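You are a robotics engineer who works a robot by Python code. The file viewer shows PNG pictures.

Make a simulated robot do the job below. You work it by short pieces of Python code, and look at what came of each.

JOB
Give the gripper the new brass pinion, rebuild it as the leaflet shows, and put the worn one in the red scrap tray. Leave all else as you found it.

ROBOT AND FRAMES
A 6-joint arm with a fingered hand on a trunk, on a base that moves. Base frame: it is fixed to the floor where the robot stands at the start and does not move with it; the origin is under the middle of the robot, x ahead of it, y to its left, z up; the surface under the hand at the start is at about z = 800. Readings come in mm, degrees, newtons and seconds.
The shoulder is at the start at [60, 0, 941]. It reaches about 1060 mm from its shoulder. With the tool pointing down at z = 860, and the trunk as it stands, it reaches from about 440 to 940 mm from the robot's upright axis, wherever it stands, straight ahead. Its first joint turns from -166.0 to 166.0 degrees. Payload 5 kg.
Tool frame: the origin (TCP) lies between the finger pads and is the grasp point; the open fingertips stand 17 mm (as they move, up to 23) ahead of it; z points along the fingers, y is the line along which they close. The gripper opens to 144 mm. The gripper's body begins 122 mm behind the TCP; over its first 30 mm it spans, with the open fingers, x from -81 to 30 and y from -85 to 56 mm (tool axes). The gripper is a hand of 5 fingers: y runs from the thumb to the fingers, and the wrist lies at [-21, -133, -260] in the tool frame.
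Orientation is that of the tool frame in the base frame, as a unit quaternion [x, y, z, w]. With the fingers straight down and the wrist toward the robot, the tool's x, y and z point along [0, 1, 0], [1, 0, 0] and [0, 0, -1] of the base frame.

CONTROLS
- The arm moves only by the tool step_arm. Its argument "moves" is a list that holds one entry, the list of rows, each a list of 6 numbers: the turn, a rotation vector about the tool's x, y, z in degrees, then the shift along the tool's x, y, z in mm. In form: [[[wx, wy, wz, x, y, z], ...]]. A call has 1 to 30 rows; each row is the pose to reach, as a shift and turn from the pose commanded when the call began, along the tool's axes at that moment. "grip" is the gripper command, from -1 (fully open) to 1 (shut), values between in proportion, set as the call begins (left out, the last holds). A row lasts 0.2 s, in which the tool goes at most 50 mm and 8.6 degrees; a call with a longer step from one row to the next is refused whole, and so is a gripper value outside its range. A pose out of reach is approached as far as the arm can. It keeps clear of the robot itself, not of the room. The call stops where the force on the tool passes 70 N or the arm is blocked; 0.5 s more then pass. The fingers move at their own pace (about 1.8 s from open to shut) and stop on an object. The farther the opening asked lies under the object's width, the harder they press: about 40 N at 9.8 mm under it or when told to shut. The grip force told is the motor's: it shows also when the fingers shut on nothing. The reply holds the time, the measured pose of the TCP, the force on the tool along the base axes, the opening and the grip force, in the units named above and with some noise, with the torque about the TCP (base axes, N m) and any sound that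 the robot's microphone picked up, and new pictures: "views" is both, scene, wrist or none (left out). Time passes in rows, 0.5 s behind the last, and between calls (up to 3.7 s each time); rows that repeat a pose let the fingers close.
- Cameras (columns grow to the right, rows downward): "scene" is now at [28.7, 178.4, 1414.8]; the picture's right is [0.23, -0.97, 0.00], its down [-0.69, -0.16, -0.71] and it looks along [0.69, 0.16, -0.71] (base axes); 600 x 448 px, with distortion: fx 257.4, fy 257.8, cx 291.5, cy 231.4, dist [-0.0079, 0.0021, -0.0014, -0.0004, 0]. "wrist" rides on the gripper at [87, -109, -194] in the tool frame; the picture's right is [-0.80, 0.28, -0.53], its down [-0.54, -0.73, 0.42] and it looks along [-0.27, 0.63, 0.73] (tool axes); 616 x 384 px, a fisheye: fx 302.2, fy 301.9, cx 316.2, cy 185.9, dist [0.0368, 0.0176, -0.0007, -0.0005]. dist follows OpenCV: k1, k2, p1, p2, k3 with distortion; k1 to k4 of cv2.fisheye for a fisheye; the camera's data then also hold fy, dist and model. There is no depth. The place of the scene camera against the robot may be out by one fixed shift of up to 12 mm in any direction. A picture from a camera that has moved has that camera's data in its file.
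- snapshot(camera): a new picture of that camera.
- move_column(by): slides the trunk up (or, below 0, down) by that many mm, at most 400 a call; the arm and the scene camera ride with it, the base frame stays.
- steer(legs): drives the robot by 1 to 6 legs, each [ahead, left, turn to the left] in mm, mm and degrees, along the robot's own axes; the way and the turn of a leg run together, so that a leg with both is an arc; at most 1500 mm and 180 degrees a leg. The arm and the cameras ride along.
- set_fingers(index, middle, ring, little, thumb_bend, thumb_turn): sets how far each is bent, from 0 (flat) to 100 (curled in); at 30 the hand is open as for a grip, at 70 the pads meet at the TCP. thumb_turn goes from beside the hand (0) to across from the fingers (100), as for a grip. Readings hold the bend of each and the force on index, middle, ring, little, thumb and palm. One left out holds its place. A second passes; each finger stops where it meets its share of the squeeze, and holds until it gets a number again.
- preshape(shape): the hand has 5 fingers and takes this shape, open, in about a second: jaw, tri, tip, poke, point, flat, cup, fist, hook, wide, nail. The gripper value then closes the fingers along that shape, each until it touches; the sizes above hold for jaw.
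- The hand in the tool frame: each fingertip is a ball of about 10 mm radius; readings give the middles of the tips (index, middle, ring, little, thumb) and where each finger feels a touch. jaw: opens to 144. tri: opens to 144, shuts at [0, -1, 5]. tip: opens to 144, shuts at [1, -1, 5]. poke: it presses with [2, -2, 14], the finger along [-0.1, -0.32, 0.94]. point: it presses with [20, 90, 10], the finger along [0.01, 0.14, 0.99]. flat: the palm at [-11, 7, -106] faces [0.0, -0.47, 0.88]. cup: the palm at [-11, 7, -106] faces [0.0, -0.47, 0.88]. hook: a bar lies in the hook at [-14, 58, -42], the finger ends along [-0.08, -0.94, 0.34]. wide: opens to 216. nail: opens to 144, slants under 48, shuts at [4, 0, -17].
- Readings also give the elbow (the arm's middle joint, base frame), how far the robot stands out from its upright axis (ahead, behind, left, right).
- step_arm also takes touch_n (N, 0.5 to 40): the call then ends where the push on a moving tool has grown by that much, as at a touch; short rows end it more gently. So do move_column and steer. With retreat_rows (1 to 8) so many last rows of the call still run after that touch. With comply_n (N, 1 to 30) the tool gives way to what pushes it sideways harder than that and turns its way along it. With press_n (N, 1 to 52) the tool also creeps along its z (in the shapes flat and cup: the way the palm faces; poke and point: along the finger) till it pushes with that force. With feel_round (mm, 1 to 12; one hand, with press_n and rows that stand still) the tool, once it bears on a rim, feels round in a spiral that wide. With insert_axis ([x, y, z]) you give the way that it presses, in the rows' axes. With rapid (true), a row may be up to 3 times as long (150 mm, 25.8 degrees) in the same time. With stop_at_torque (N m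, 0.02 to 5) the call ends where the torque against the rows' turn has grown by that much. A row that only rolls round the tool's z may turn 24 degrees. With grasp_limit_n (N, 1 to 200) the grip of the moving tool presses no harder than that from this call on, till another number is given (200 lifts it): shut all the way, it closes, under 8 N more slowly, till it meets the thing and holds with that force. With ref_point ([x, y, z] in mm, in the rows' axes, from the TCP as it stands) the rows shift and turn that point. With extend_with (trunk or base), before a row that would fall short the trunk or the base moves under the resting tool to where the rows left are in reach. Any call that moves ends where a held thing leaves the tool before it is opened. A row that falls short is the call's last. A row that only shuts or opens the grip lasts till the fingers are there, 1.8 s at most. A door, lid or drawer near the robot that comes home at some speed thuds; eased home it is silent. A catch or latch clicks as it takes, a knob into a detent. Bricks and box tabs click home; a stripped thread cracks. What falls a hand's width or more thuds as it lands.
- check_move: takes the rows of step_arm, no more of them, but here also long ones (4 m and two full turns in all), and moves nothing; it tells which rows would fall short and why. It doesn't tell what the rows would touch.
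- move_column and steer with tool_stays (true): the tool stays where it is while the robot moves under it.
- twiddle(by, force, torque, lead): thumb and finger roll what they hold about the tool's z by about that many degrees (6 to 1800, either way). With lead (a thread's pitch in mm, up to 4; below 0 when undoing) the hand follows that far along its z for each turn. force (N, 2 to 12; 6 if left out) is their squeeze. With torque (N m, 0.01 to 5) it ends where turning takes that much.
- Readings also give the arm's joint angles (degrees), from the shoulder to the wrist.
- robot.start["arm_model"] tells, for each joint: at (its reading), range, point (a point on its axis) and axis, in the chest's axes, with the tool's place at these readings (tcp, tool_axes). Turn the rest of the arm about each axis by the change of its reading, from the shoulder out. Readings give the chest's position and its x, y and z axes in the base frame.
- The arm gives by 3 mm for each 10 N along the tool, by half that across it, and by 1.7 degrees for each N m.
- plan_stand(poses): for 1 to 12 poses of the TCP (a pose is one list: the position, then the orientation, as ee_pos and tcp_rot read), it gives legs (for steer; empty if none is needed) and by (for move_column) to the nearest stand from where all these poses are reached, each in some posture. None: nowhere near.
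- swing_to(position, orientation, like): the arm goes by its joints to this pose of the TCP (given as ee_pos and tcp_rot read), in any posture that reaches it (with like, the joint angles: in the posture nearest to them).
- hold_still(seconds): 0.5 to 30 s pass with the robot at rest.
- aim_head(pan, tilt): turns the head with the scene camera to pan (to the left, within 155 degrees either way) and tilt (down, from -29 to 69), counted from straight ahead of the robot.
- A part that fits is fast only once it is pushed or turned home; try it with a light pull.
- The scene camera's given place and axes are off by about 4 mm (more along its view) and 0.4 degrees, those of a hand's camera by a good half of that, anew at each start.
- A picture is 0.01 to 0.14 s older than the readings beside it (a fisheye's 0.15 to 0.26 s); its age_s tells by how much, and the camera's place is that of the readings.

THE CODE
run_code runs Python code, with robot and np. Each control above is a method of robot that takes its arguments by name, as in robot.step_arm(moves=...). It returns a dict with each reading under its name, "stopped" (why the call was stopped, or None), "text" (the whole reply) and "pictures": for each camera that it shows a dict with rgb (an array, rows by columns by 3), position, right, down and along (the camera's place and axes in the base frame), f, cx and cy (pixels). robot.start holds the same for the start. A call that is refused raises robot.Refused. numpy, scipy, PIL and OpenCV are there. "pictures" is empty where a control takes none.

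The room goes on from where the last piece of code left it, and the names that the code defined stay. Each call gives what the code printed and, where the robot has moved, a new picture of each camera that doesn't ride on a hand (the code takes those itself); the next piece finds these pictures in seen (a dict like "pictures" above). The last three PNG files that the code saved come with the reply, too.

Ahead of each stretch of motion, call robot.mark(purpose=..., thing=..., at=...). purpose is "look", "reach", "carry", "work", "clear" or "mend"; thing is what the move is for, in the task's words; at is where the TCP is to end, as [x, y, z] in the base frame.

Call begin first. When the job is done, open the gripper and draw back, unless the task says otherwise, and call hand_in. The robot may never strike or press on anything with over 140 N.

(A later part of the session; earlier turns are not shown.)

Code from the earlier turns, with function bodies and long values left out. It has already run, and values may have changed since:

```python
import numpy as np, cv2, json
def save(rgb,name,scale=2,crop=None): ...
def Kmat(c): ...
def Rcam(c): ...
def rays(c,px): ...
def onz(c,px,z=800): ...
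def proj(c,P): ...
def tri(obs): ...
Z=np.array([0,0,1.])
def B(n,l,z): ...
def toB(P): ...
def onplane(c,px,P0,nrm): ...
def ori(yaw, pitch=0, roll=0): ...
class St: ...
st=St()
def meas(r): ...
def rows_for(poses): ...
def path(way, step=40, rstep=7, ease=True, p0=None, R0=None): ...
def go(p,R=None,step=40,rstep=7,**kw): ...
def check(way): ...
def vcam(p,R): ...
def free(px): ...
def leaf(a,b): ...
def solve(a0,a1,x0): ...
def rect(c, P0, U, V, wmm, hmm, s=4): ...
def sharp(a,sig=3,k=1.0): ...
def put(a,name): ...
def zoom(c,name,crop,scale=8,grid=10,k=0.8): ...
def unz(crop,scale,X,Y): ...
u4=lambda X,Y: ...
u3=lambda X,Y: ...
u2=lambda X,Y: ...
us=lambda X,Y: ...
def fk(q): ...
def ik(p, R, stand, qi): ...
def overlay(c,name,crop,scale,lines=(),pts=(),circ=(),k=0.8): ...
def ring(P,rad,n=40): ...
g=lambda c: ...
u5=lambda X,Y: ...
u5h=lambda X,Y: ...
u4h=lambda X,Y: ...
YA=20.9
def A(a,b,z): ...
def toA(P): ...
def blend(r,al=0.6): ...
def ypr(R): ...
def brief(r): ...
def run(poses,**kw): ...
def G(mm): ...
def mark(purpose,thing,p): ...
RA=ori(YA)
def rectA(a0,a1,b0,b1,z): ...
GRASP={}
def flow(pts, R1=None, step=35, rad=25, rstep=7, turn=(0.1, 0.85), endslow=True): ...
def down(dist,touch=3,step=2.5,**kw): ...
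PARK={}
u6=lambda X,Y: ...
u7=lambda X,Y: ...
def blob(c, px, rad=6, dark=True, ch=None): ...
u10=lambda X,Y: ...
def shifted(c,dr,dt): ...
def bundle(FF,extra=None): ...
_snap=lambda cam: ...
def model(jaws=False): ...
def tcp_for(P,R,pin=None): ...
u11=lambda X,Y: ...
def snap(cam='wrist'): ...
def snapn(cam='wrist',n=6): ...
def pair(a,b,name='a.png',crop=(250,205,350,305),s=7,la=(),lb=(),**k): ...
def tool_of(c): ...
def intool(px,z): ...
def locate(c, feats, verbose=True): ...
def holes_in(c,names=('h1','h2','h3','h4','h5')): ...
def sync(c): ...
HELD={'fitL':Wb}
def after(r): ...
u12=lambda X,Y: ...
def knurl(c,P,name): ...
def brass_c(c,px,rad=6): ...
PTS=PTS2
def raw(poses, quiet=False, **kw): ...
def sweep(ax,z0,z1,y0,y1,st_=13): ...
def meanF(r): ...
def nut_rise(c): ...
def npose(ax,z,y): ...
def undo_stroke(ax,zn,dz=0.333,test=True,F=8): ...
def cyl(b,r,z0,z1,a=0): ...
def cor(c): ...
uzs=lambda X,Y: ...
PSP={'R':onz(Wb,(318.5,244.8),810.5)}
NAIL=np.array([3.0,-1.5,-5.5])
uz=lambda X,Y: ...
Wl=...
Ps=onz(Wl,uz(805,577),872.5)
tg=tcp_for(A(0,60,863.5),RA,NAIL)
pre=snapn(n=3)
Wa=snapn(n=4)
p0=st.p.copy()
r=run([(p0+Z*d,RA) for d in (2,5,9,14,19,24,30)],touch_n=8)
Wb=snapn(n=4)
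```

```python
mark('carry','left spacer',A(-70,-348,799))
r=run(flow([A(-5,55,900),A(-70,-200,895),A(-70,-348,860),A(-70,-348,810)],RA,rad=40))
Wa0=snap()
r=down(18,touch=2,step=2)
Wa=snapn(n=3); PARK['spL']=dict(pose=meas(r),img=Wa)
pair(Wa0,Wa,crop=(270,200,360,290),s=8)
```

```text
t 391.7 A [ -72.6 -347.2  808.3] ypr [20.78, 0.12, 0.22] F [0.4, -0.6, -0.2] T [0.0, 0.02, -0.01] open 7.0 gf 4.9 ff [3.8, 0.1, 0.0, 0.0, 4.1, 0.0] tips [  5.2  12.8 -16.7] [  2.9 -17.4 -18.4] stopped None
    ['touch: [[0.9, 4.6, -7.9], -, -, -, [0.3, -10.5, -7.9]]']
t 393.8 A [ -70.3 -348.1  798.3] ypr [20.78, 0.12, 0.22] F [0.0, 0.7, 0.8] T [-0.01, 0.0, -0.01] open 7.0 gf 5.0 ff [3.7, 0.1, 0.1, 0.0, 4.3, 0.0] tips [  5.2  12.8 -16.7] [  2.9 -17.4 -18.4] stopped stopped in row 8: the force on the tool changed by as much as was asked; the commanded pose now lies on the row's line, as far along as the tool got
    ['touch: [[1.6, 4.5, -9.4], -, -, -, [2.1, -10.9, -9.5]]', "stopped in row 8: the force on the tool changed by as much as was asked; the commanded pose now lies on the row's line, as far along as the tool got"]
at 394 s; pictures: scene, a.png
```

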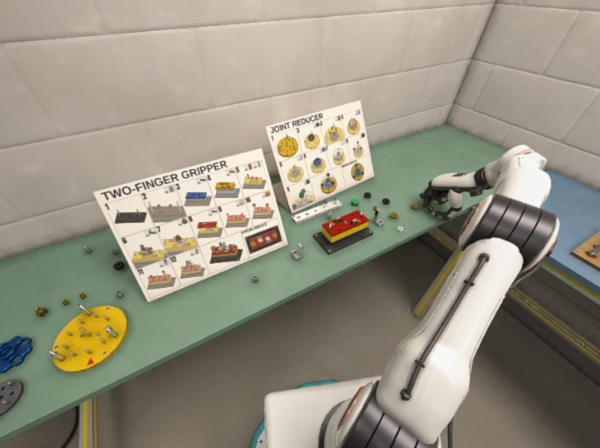

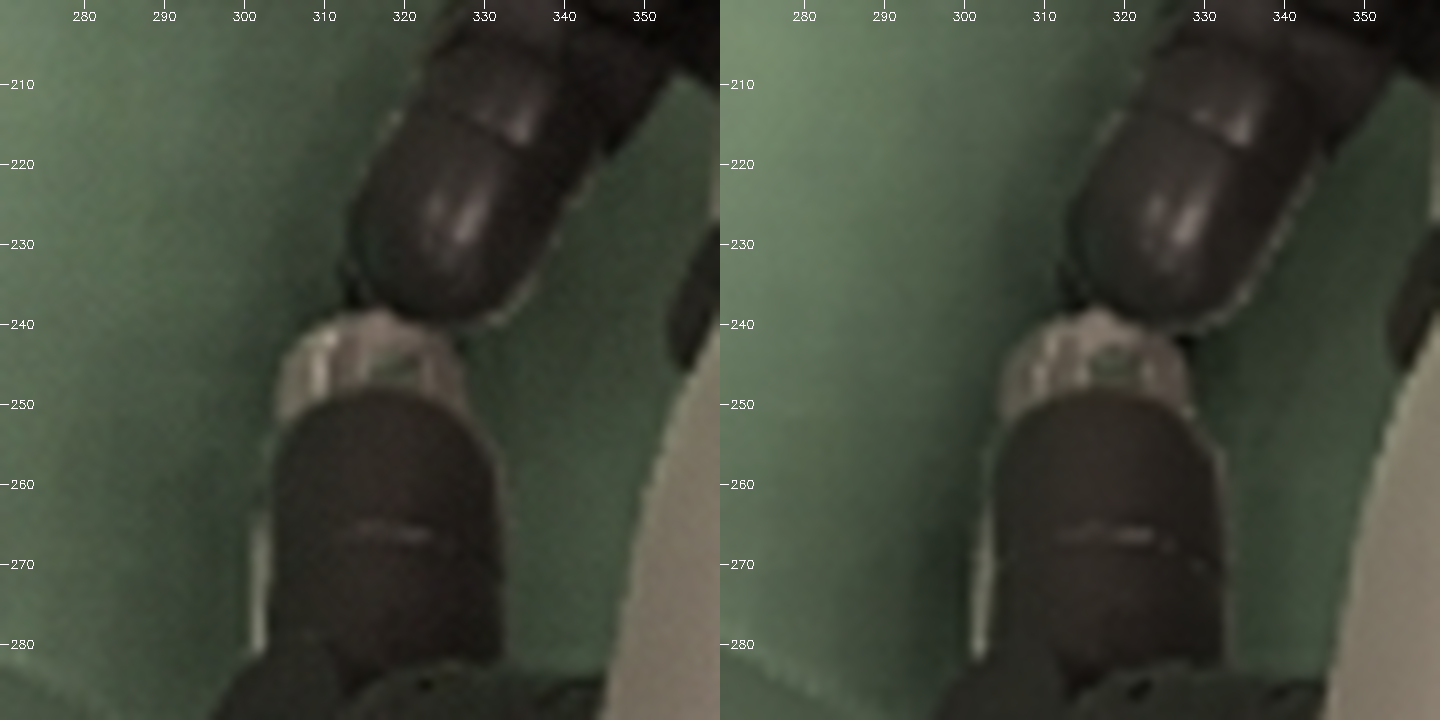

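```python
mark('clear','left spacer',st.p+Z*30)
r=run([(st.p+Z*0.5,st.R),(st.p+Z*1,st.R),(st.p+Z*1,st.R),(st.p+Z*1,st.R)],grip=G(35))
Wb=snapn(n=4); PARK['spL']['free']=Wb
mark('reach','red cover',A(1,2,867))
r=run(flow([np.r_[st.p[:2],912],A(1,2,912)],RA,rad=45))
r=robot.preshape(shape='tri'); brief(r)
r=run(path([(A(1,2,896),RA)],step=5)+[(A(1,2,896),RA)]*2,grip=G(70),grasp_limit_n=200); print(r['fingertips'])
Wa=snapn(n=5)
put(np.hstack([overlay(Wb,None,(280,215,350,315),7),overlay(Wa,None,(190,170,390,370),3.5,model()[:2])]),'a.png')
overlay(Wa,'b.png',(180,160,360,340),7)
```

```text
t 395.8 A [ -72.3 -348.1  799.5] ypr [20.78, 0.12, 0.22] F [0.5, -0.2, 0.1] T [0.0, 0.01, 0.0] open 35.0 gf 0.0 ff [0.1, 0.0, 0.0, 0.0, 0.0, 0.0] tips [  3.2  27.7 -16.3] [  3.1 -29.6 -17.5] stopped None
    ['mean force: [0.25, 0.25, 0.07]']
t 399.9 A [  1.8   1.1 913.1] ypr [20.62, 0.0, 0.0] F [-0.1, -0.7, -0.8] T [-0.02, 0.0, -0.01] open 35.0 gf 0.0 ff [0.0, 0.0, 0.1, 0.0, 0.0, 0.0] tips [  3.2  27.7 -16.3] [  3.1 -29.6 -17.5] stopped None
t 400.8 A [  1.4   2.1 913.4] ypr [20.62, 0.03, 0.16] F [0.2, 0.2, 0.1] T [0.01, 0.01, -0.01] open 133.1 gf 0.0 ff [0.1, 0.0, 0.0, 0.1, 0.0, 0.0] tips [11.4 79.5  5.3] [  0.3 -82.    3.6] stopped None
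t 402.8 A [ -1.    3.5 895.2] ypr [20.62, 0.0, 0.0] F [-0.1, -0.2, 0.4] T [-0.02, -0.02, 0.0] open 69.7 gf 0.1 ff [0.0, 0.1, 0.0, 0.0, 0.1, 0.0] tips [12.2 44.5  5.5] [  0.  -46.    4.7] stopped None
    ['mean force: [0.14, 0.09, -0.16]']
[[12.2, 44.5, 5.5], [-13.2, 45.3, 4.8], [-35.5, -10.1, -77.6], [-51.2, -11.3, -86.6], [0.0, -46.0, 4.7]]
at 403 s; pictures: scene, a.png, b.png
```

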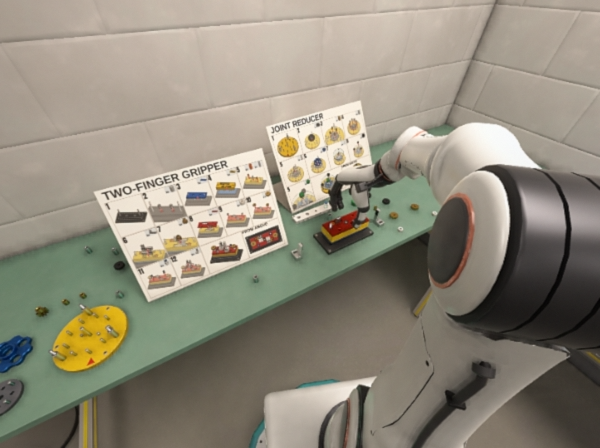

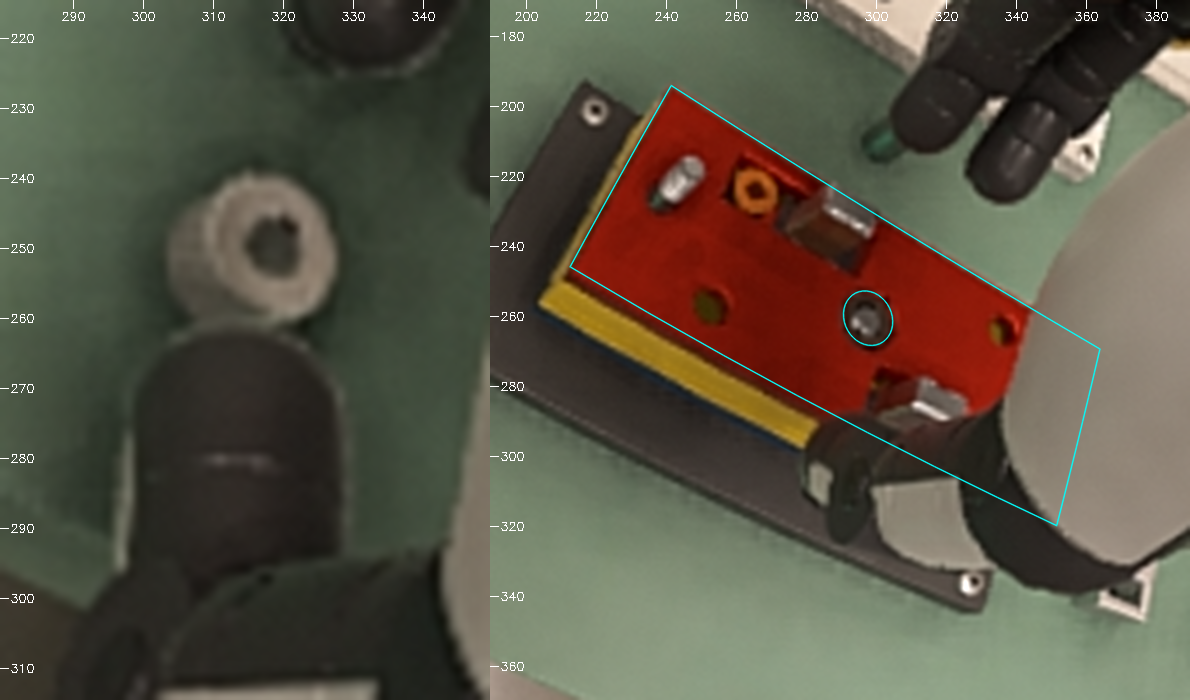

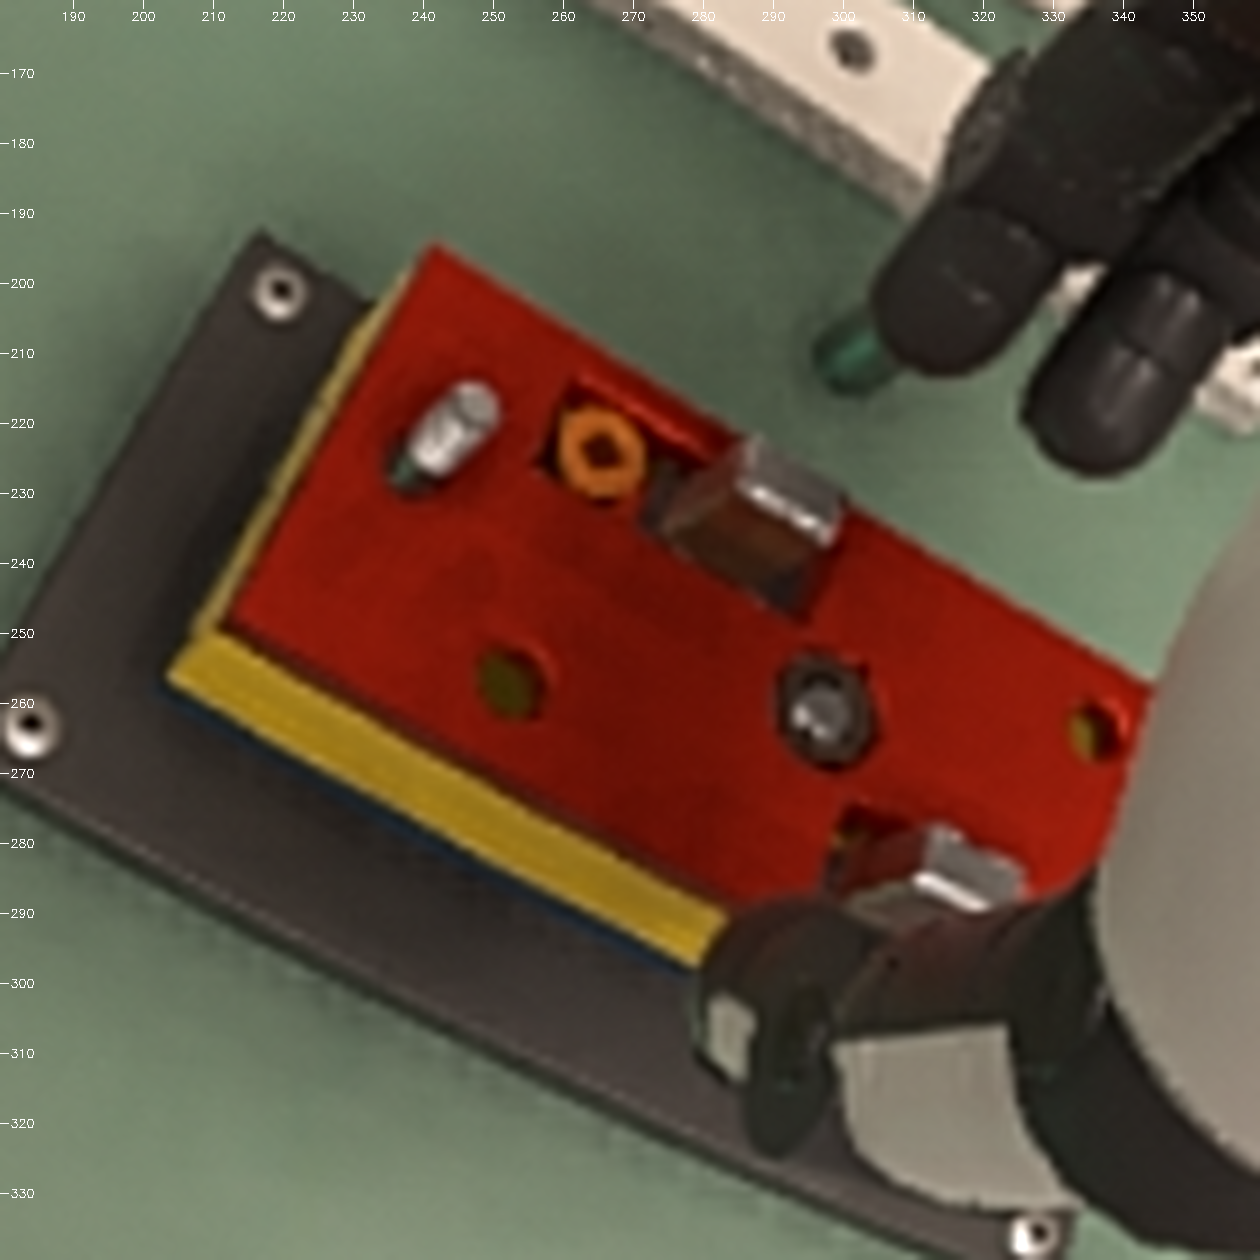

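```python
PSP['L']=onz(Wb,(318.6,249.5),810.5); print(toA(PSP['L']))
uz=lambda X,Y:unz((180,160),7,X,Y)
Wl=locate(Wa,[(PTS['scrBL'],uz(279,293)),(PTS['scrFL'],uz(29,728)),(PTS['scrFR'],uz(1032,1235)),(PTS['bufL'],uz(601,454)),(PTS['covBL'],uz(435,243)),(PTS['covFL'],uz(232,609)),(PTS['pin'],uz(824,712))]+holes_in(Wa,('h1','h2','h3')))
print(toA(tool_of(Wa)[0]))
st.p=(tool_of(Wl)[0]*2+meas(r)[0])/3
tg=A(0.8,0,867.3)
r=go(tg,RA,step=9)
pre=snapn(n=4)
r=run([(st.p,st.R)]*2,grip=1,grasp_limit_n=9)
Wa=snapn(n=4); GRASP['cov']=dict(pose=meas(r),img=Wa,pre=pre,r=r); pair(pre,Wa,crop=(230,180,370,320),s=5.5); print(r['fingertips'])
```

```text
[ -74.7 -346.8  810.5]
locate [0.03, -0.0, 0.05, -0.52, -0.2, -0.27] res [[0.1, 0.1], [-0.1, 0.0], [-0.1, -0.0], [0.1, -0.2], [0.0, -0.4], [-0.2, 0.8], [-0.1, -0.2], [0.2, 0.1], [-0.0, 0.1], [0.1, -0.1]] tcp moves [-0.3  0.6  0. ] tcp A [  0.6   3.4 895.8]
[  0.6   2.7 895.8]
t 404.1 A [  1.   -0.9 866.4] ypr [21.19, -0.06, 0.09] F [0.7, 0.4, 0.1] T [-0.06, 0.01, -0.04] open 69.7 gf 0.1 ff [0.0, 0.1, 0.0, 0.1, 0.1, 0.0] tips [12.2 44.5  5.5] [  0.  -46.    4.7] stopped None
t 405.6 A [  1.6  -1.5 865.4] ypr [21.19, -0.16, 0.03] F [-0.8, -1.5, 0.9] T [0.01, -0.01, -0.07] open 47.8 gf 8.9 ff [3.2, 2.2, 0.0, 0.0, 6.1, 0.0] tips [11.7 32.2  5.5] [  0.  -34.4   4.2] stopped None
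    ['mean force: [-0.21, -0.09, 0.61]', 'touch: [[12.0, 27.5, 6.0], [-11.9, 26.8, 4.5], -, -, [0.1, -29.6, 2.6]]']
[[11.7, 32.2, 5.5], [-12.1, 32.5, 4.6], [-35.4, -10.8, -83.3], [-50.4, -10.5, -92.2], [0.0, -34.4, 4.2]]
at 406 s; pictures: scene, a.png
```

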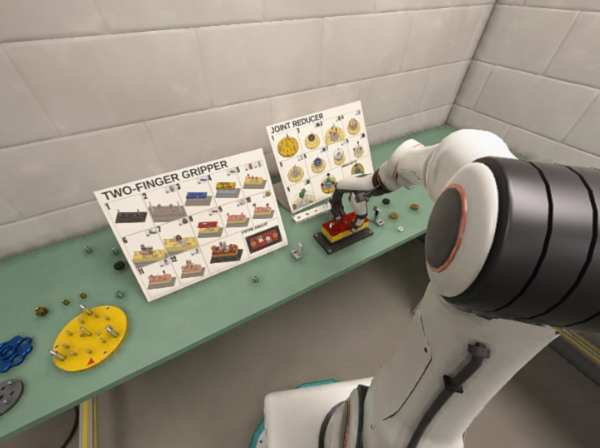

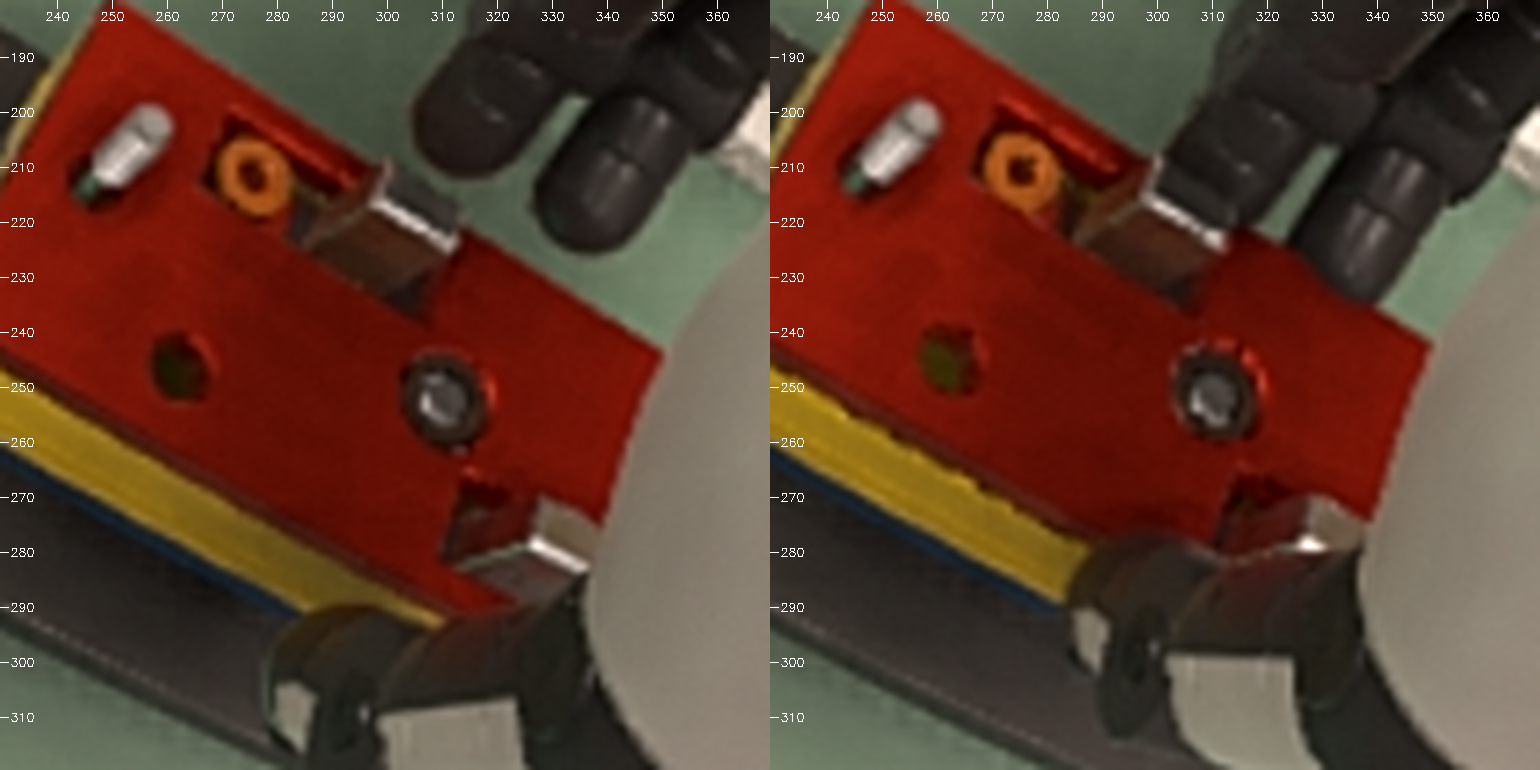

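```python
mark('carry','red cover',A(-15,-260,825))
p0=st.p.copy()
r=run([(p0+Z*d,st.R) for d in (1.5,3.5,6,9,12)],touch_n=8)
Wb=snapn(n=4); pair(Wa,Wb,crop=(190,160,370,340),s=4.3); print(r['fingertips'])
```

```text
t 407.0 A [ -0.2  -0.9 878.8] ypr [21.19, -0.09, -0.06] F [-0.3, -1.3, -1.7] T [0.0, 0.03, 0.0] open 46.2 gf 9.4 ff [4.0, 3.2, 0.1, 0.1, 7.6, 0.0] tips [12.4 31.6  5.4] [  0.  -34.4   4.2] stopped None
    ['touch: [[12.2, 27.3, 5.0], [-12.1, 27.5, 5.3], -, -, [-0.2, -29.3, 4.1]]']
[[12.4, 31.6, 5.4], [-12.1, 32.5, 4.6], [-35.9, -6.8, -92.7], [-53.0, -7.4, -100.3], [0.0, -34.4, 4.2]]
at 407 s; pictures: scene, a.png
```

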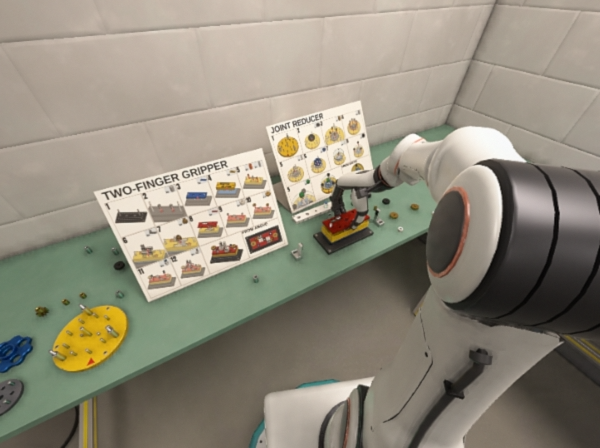

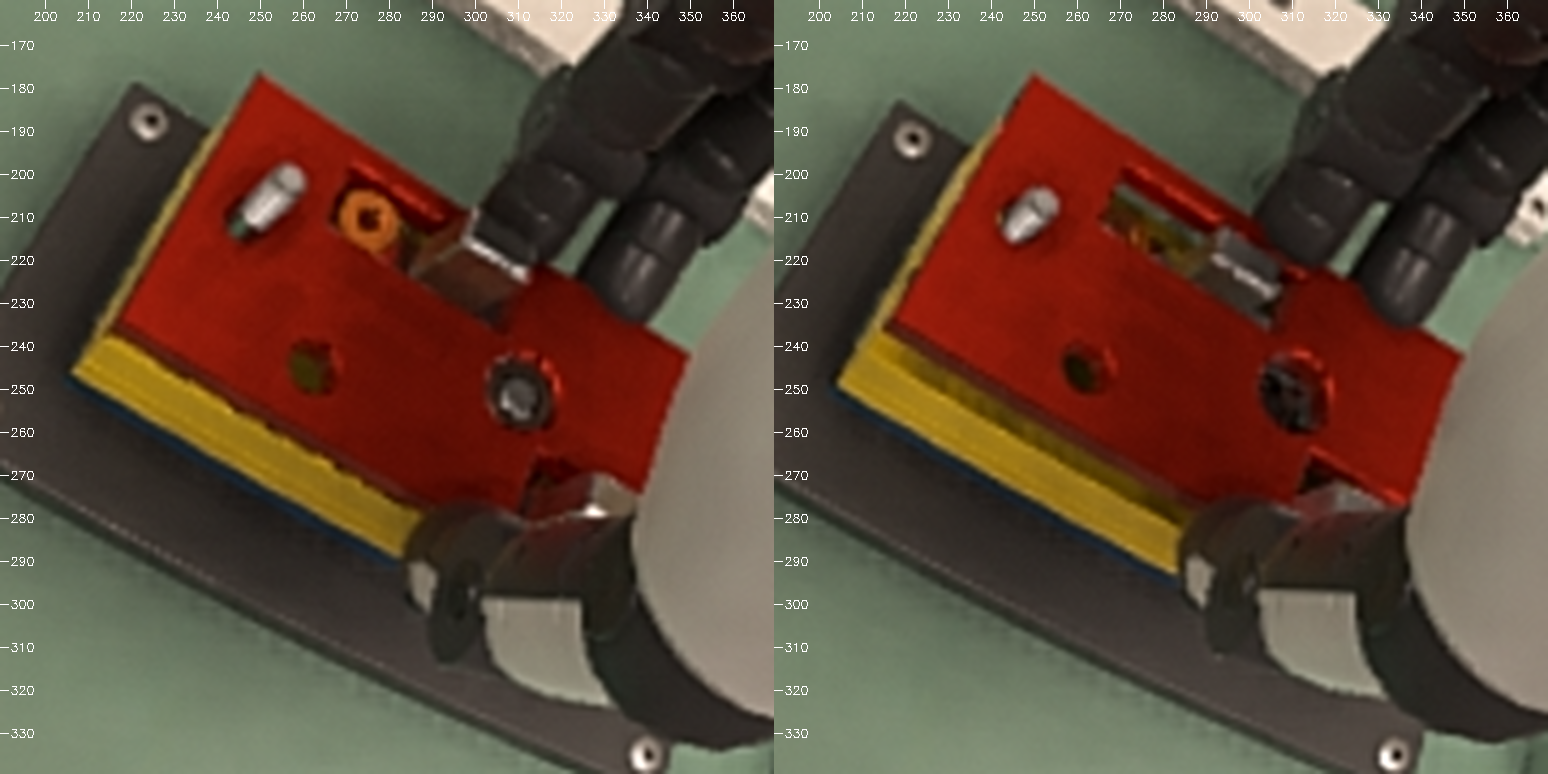

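```python
p0=st.p.copy()
r=run([(p0+Z*d,st.R) for d in (4,8,12,17,23)],touch_n=6)
assert not r['stopped']
HELD['cov']=snapn(n=6); HELD['covpose']=meas(r)
r=run(flow([st.p+Z*10,A(-14,-260,912),A(-14,-260,836)],RA,rad=40,step=30))
Wa=snapn(n=4)
a1=overlay(HELD['cov'],None,(170,160,370,350),4); a2=overlay(Wa,None,(170,160,370,350),4,[ring(A(-14.9,-209,816),13.5),ring(A(-15.3,-310,816),13.5)])
put(np.hstack([a1,a2]),'a.png')
```

```text
t 408.4 A [ -1.1  -1.  900.8] ypr [21.19, -0.09, -0.06] F [-0.6, 0.4, -1.6] T [0.03, -0.02, -0.02] open 46.2 gf 8.9 ff [4.1, 3.4, 0.0, 0.0, 7.2, 0.0] tips [12.4 31.6  5.4] [  0.  -34.4   4.2] stopped None
    ['touch: [[12.3, 28.0, 5.9], [-11.4, 26.7, 5.0], -, -, [-0.2, -29.5, 3.7]]']
t 412.2 A [ -12.3 -260.9  837.3] ypr [20.94, 0.13, -0.19] F [0.5, -0.5, -1.1] T [0.0, 0.0, 0.0] open 46.2 gf 7.9 ff [3.9, 3.4, 0.1, 0.1, 7.3, 0.0] tips [12.4 31.6  5.4] [  0.  -34.4   4.2] stopped None
    ['touch: [[11.7, 28.2, 4.9], [-12.6, 27.8, 5.4], -, -, [-0.4, -28.2, 3.9]]']
at 412 s; pictures: scene, a.png
```

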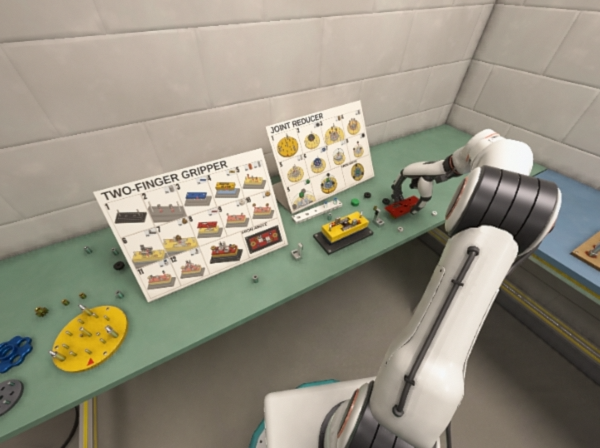

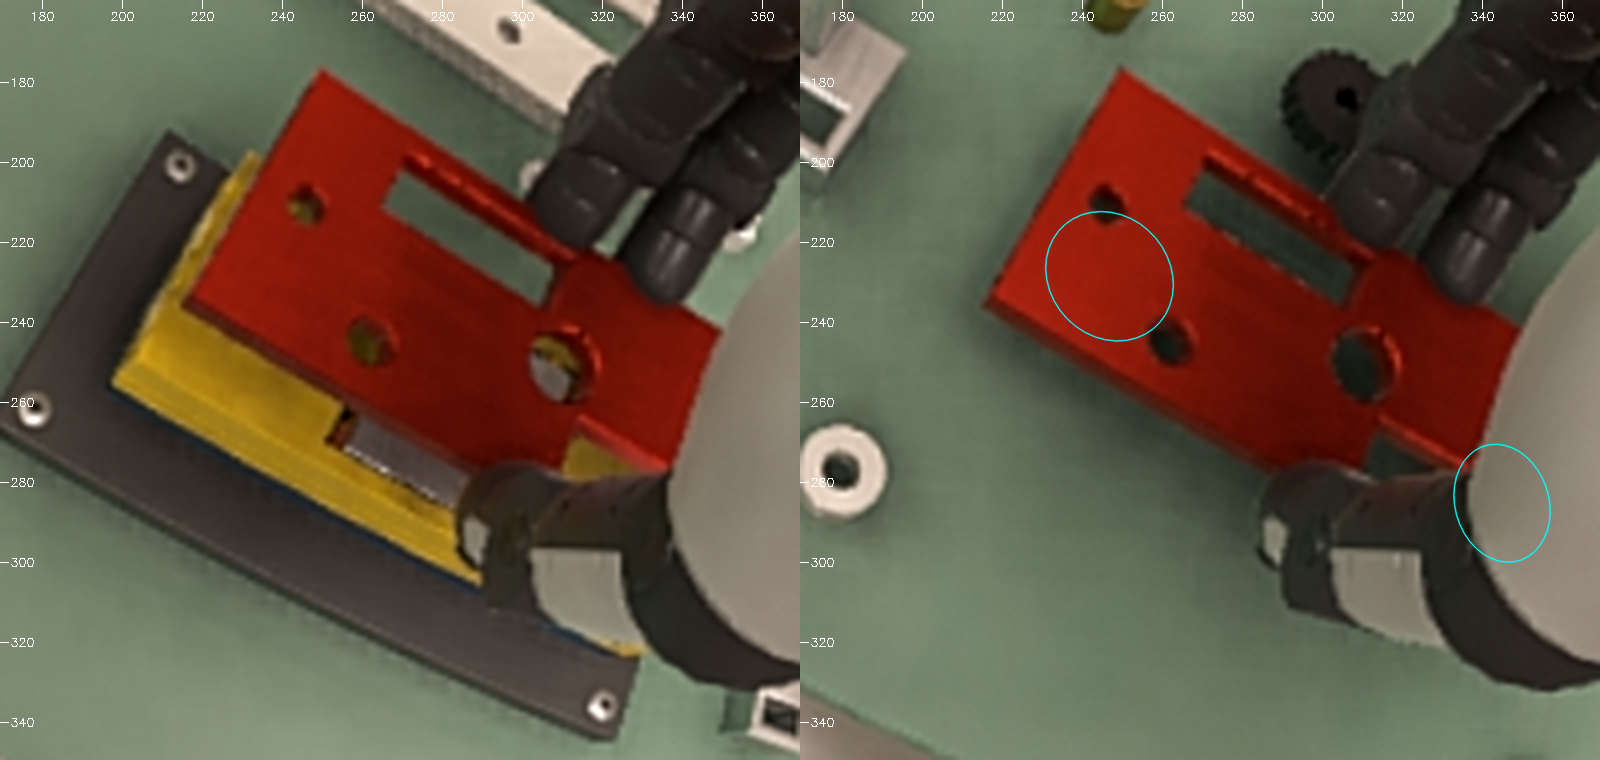

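```python
tg=A(-14,-260,824)
r=run([(tg+Z*d,RA) for d in (10,7,4.5,2.5,0.5,-1.5,-3.5,-5.5,-7.5)],touch_n=2.5)
Wb=snapn(n=4); PARK['cov']=dict(pose=meas(r),img=Wb,r=r)
pair(Wa,Wb,crop=(190,160,370,340),s=4.3)
```

```text
t 414.1 A [ -14.2 -259.1  825.6] ypr [20.94, 0.13, -0.19] F [-0.1, -0.5, -0.1] T [0.02, 0.04, -0.01] open 45.9 gf 8.9 ff [4.1, 3.9, 0.0, 0.1, 8.3, 0.0] tips [12.4 31.6  5.4] [  0.  -34.4   4.2] stopped stopped in row 7: the force on the tool changed by as much as was asked; the commanded pose now lies on the row's line, as far along as the tool got
    ['touch: [[11.5, 28.5, 5.5], [-11.7, 27.6, 4.4], -, -, [0.0, -27.9, 4.0]]', "stopped in row 7: the force on the tool changed by as much as was asked; the commanded pose now lies on the row's line, as far along as the tool got"]
at 414 s; pictures: scene, a.png
```

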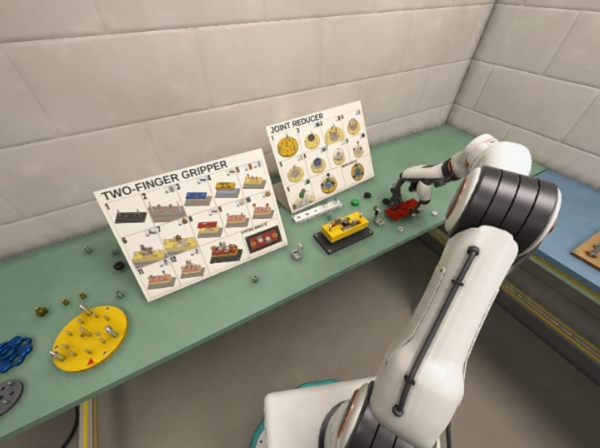

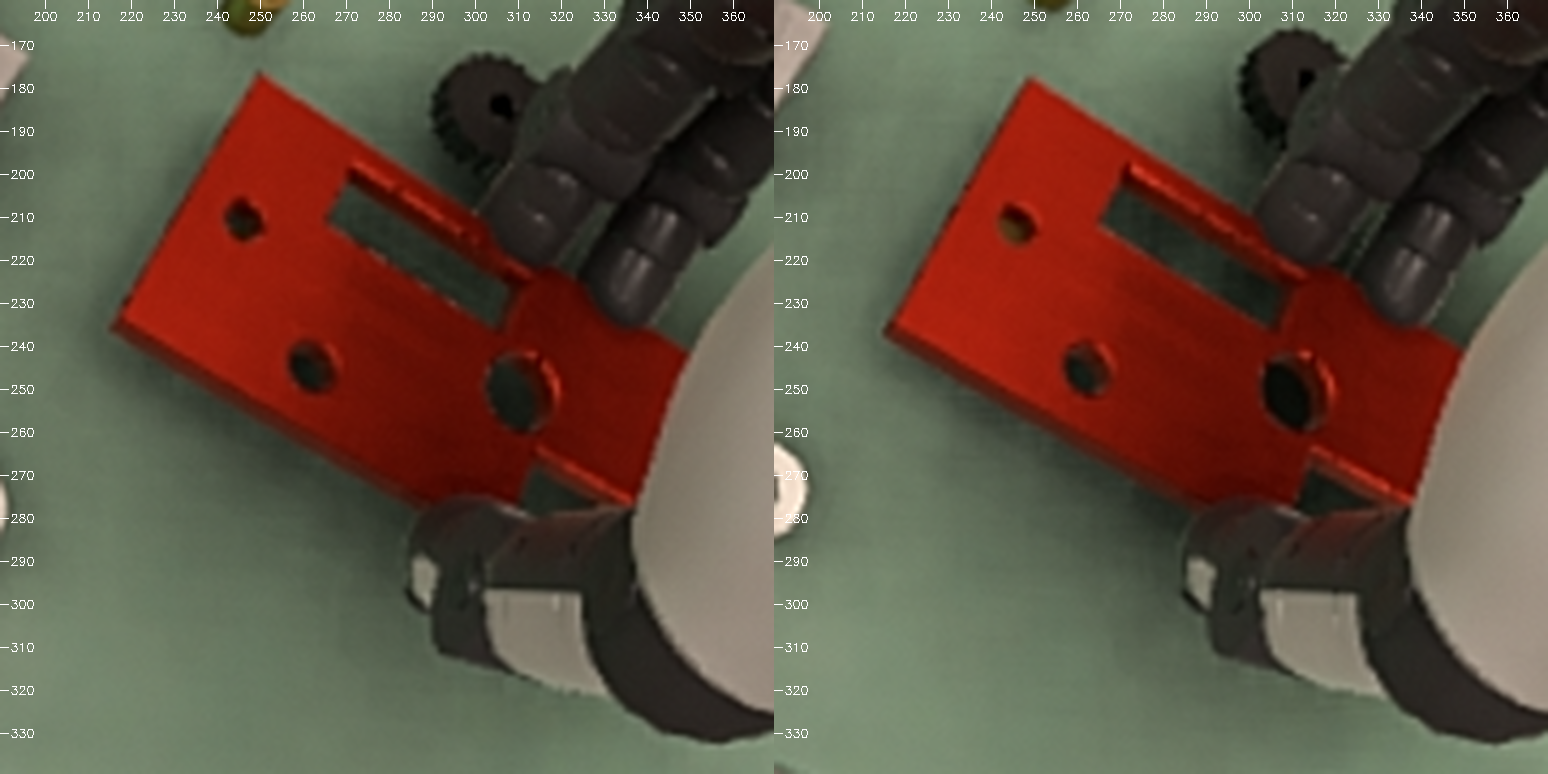

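```python
mark('clear','red cover',st.p+Z*30)
r=run([(st.p,st.R)]*2,grip=G(68))
PARK['cov']['free']=snapn(n=5); PARK['cov']['freepose']=meas(r)
mark('reach','worn pinion',A(0,-3,853))
r=run(flow([np.r_[st.p[:2],905],A(10,-75,905)],RA,rad=45))
r=robot.preshape(shape='nail'); brief(r)
W14=snapn(n=12)
zoom(W14,'a.png',(130,150,300,290),8)
pair(PARK['cov']['img'],PARK['cov']['free'],'b.png',crop=(190,160,370,340),s=4.3)
```

```text
t 415.8 A [ -14.2 -259.1  825.8] ypr [20.94, 0.13, -0.19] F [0.0, -0.5, 0.5] T [-0.01, 0.03, 0.01] open 67.9 gf 0.1 ff [0.0, 0.1, 0.0, 0.0, 0.0, 0.0] tips [13.6 44.   6. ] [  0.5 -46.3   4.2] stopped None
    ['mean force: [-0.02, -0.15, -0.17]']
t 418.4 A [ 10.1 -73.8 904. ] ypr [20.94, -0.32, 0.06] F [0.6, -1.2, 0.3] T [0.0, 0.0, -0.02] open 67.9 gf 0.1 ff [0.0, 0.0, 0.0, 0.0, 0.0, 0.0] tips [13.6 44.   6. ] [  0.5 -46.3   4.2] stopped None
t 419.3 A [ 10.  -74.  904.1] ypr [20.78, -0.22, 0.12] F [0.5, -0.2, 0.3] T [0.0, 0.01, -0.03] open 138.3 gf 0.1 ff [0.1, 0.0, 0.0, 0.1, 0.1, 0.1] tips [ 0.6 80.6  4.5] [ -0.1 -82.    3.8] stopped None
at 419 s; pictures: scene, a.png, b.png
```

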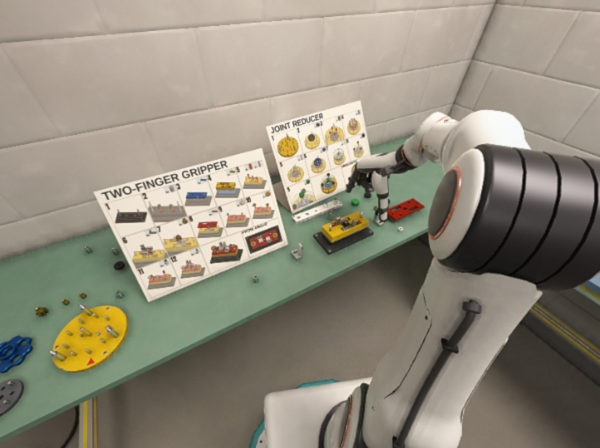

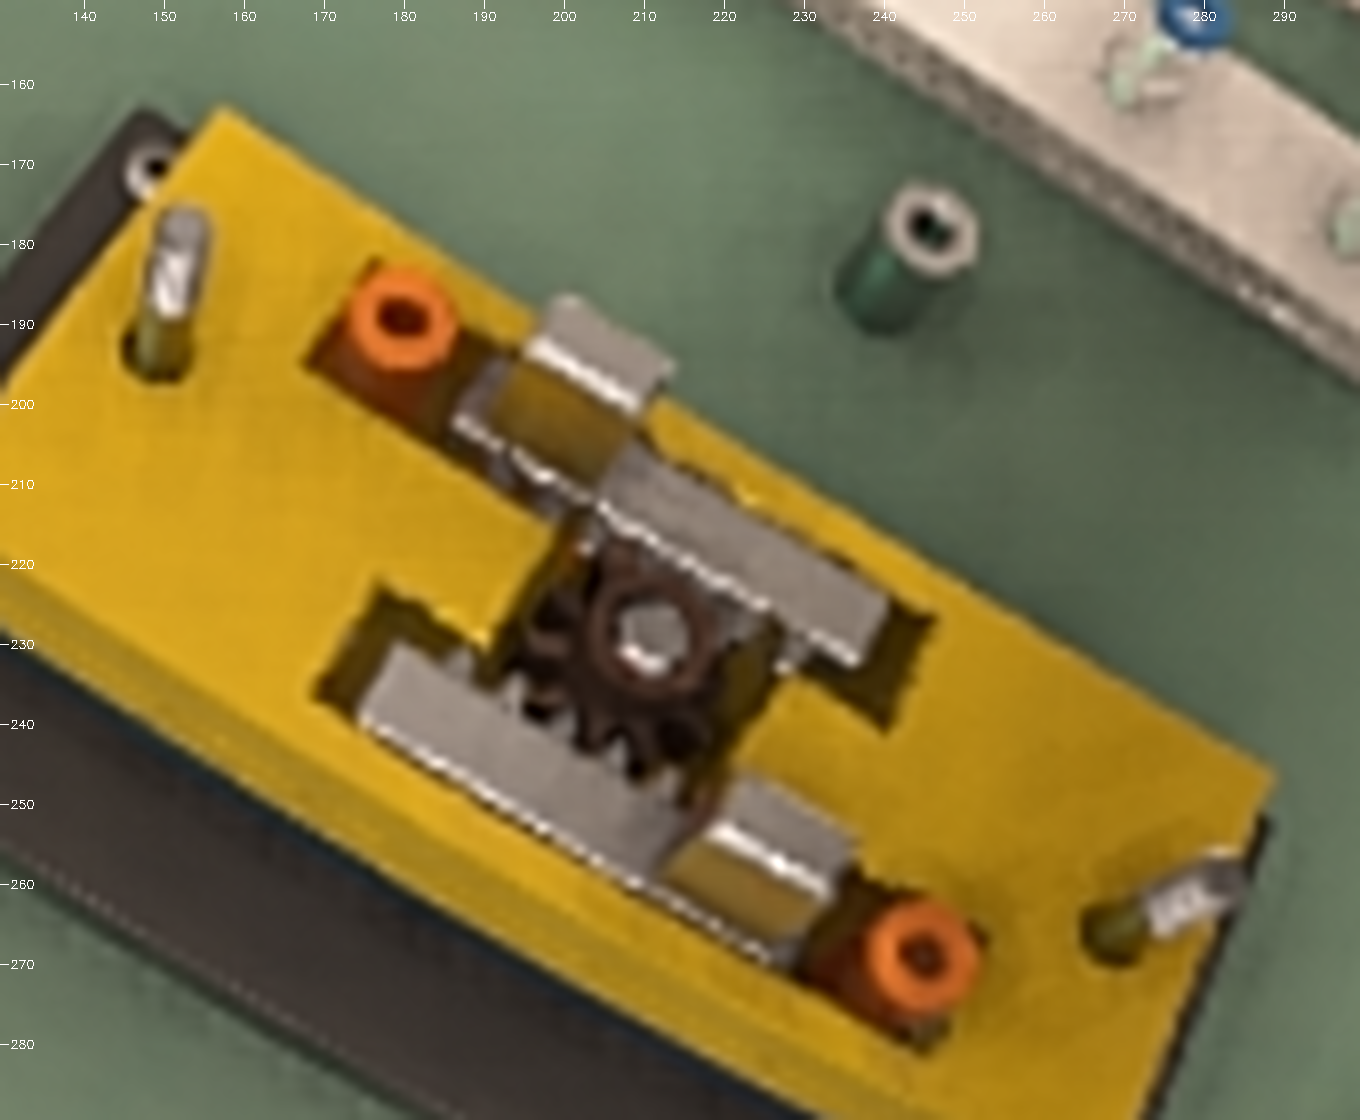

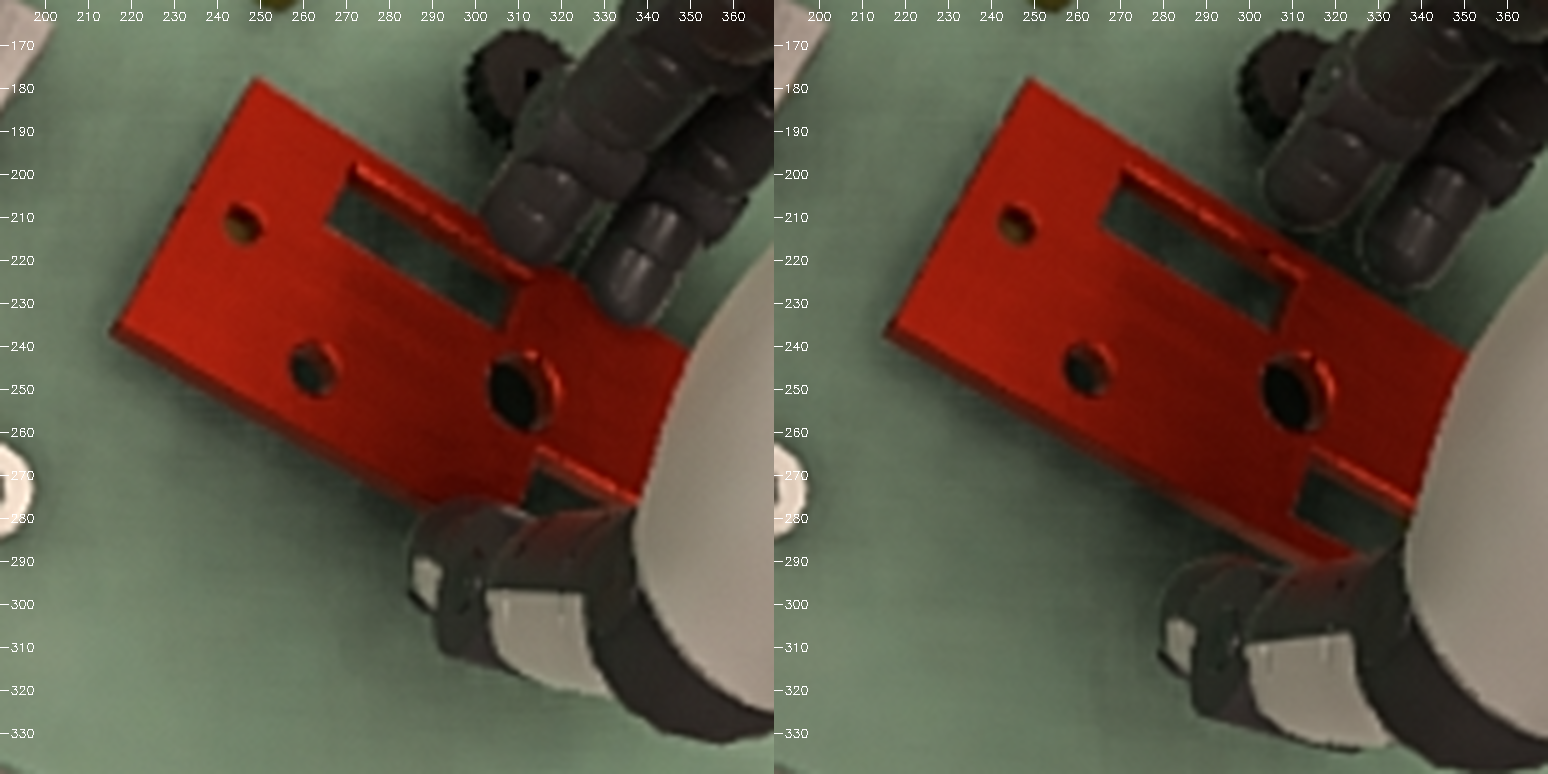

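```python
uz=lambda X,Y:unz((130,150),8,X,Y)
def auto(c,names,rad=4):
    return [(PTS[k],blob(c,proj(c,PTS[k])[0],rad)[0]) for k in names]
W14l=locate(W14,[(PTS['bufL'],uz(403,318)),(PTS['bufR'],uz(924,957)),(PTS['pin'],uz(652,636)),(PTS['bush'],uz(931,229)),(PTS['scrBL'],uz(155,171))]+holes_in(W14,('h1','h2','h3')))
ya=np.radians(YA); EA=np.array([np.cos(ya),np.sin(ya),0]); EB=np.array([-np.sin(ya),np.cos(ya),0])
def topview(c,P,half=(35,28),s=18,gam=0.6,grid=5,lines=()):
    # seen from above: a upward, b to the left
    a=rect(c,np.array(P)+EA*half[1]+EB*half[0],-EB,-EA,2*half[0],2*half[1],s); a=sharp(a,s*0.9,0.8); a=(255*(a/255)**gam).astype(np.uint8).copy()
    for v in range(-half[0]//grid*grid,half[0]+1,grid):
        X=int((half[0]-v)*s); cv2.line(a,(X,0),(X,10),(255,255,255),1); cv2.putText(a,str(v),(X-8,24),0,0.4,(255,255,255),1)
    for v in range(-half[1]//grid*grid,half[1]+1,grid):
        Y=int((half[1]-v)*s); cv2.line(a,(0,Y),(10,Y),(255,255,255),1); cv2.putText(a,str(v),(12,Y+4),0,0.4,(255,255,255),1)
    for Ln in lines:
        Ln=np.array(Ln,float); cv2.polylines(a,[np.round(np.c_[(half[0]-Ln[:,1])*s,(half[1]-Ln[:,0])*s]).astype(np.int32)],False,(0,255,255),1,cv2.LINE_AA)
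    return a
put(topview(W14l,A(0,0,857),lines=[[(-28,0),(28,0)],[(0,-35),(0,35)]]),'a.png')
print(toA(W14l['position']))
print('housing corners',toA(onz(W14l,[uz(222,104),uz(1276,772)],857.5)))
print('studs',toA(onz(W14l,[uz(183,228),uz(1218,875)],883)),toA(onz(W14l,[uz(158,350),uz(1115,932)],857.5)))
```

```text
locate [0.03, 0.08, -0.01, 0.15, -0.56, 1.2] res [[0.1, -0.1], [-0.2, -0.1], [-0.1, 0.0], [0.1, -0.1], [0.1, 0.3], [0.1, -0.0], [-0.1, 0.1], [-0.0, -0.0]] tcp moves [ 1.4  0.2 -0.3] tcp A [ 12.  -73.9 904.3]
[ -98.8   15.1 1096.7]
housing corners [[ 26.6  70.5 857.5]
 [ 27.3 -69.9 857.5]]
studs [[ -0.   59.9 883. ]
 [  0.3 -59.1 883. ]] [[ -1.3  59.5 857.5]
 [ -0.2 -59.4 857.5]]
at 419 s; pictures: a.png
```

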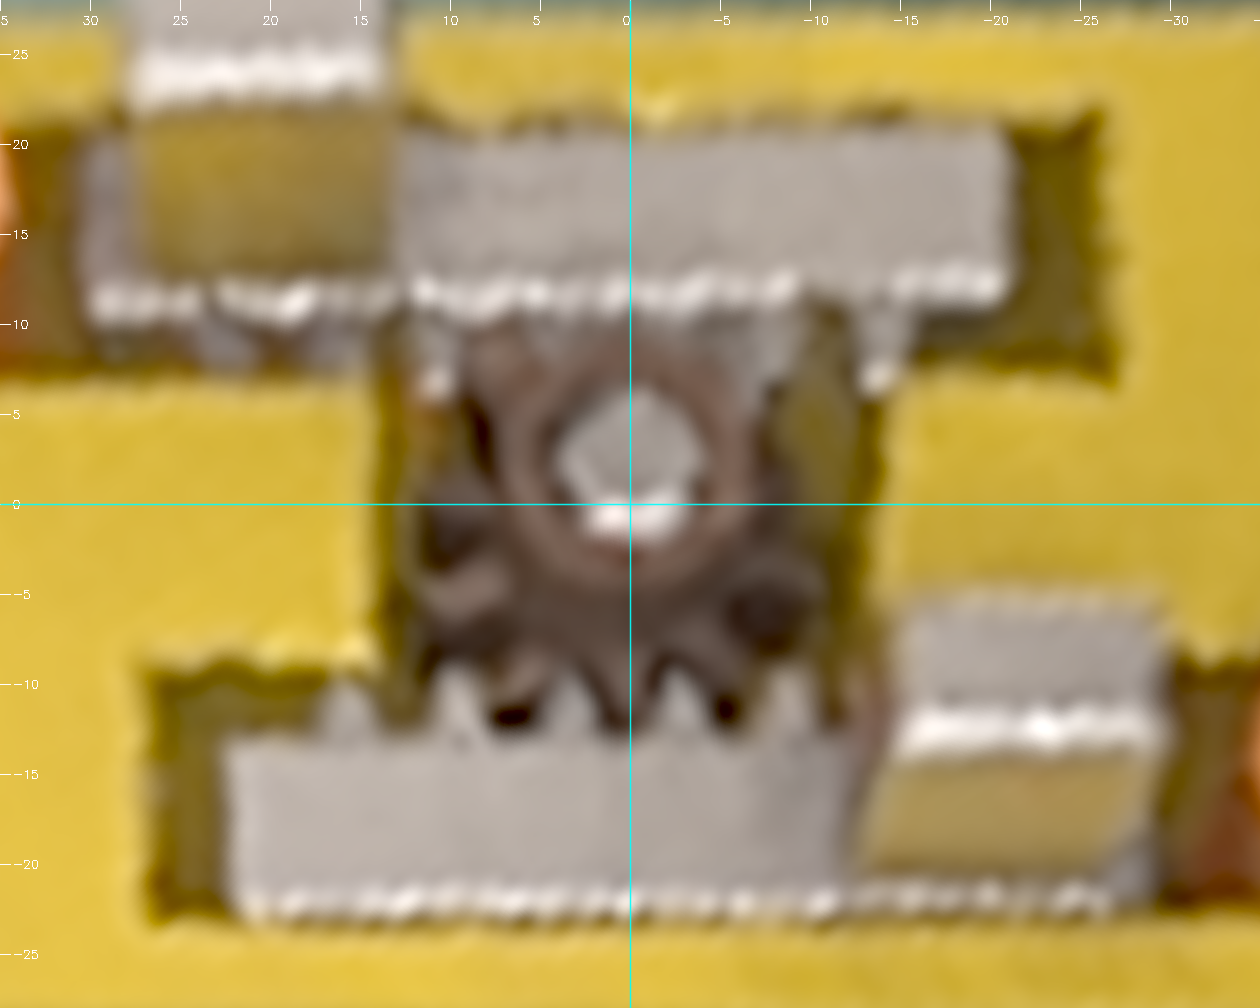

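```python
RP=ori(YA-25)
NAIL=np.array([2.5,-1.8,-5.3])
tg=tcp_for(A(0,0.2,857.3),RP,NAIL)
st.p=0.5*(st.p+tool_of(W14l)[0])
way=flow([np.r_[tg[:2],905],tg+Z*30],RP,step=14,rad=15,turn=(0,0.8))
check(way+[(tg,RP),(A(-45,265,900),RP),(A(-45,265,811),RP)])
r=run(way+[way[-1]]*2,grip=G(37),grasp_limit_n=200)
Wa=snapn(n=6)
overlay(Wa,'a.png',(200,175,370,325),8,[ring(A(0,0.2,862.4),6.5),ring(PTS['bufL'],5.5),ring(PTS['scrBL'],3.8),ring(PTS['scrFL'],3.8)])
```

```text
every row is in reach
fingertips at the last pose, as now bent (base frame): [[567.0, -33.0, 807.0], [480.0, -40.0, 875.0], [475.0, -63.0, 889.0], [472.0, -78.0, 899.0], [405.0, -22.0, 808.0]]
t 422.6 A [ -1.7  -2.8 882.8] ypr [-4.37, -0.33, 0.15] F [-0.6, -0.5, 0.1] T [0.05, -0.02, -0.03] open 36.7 gf 0.1 ff [0.0, 0.1, 0.1, 0.0, 0.0, 0.0] tips [  3.3  28.7 -15.5] [  2.9 -30.2 -17.9] stopped None
    ['mean force: [0.29, -0.19, -0.26]']
at 423 s; pictures: scene, a.png
```

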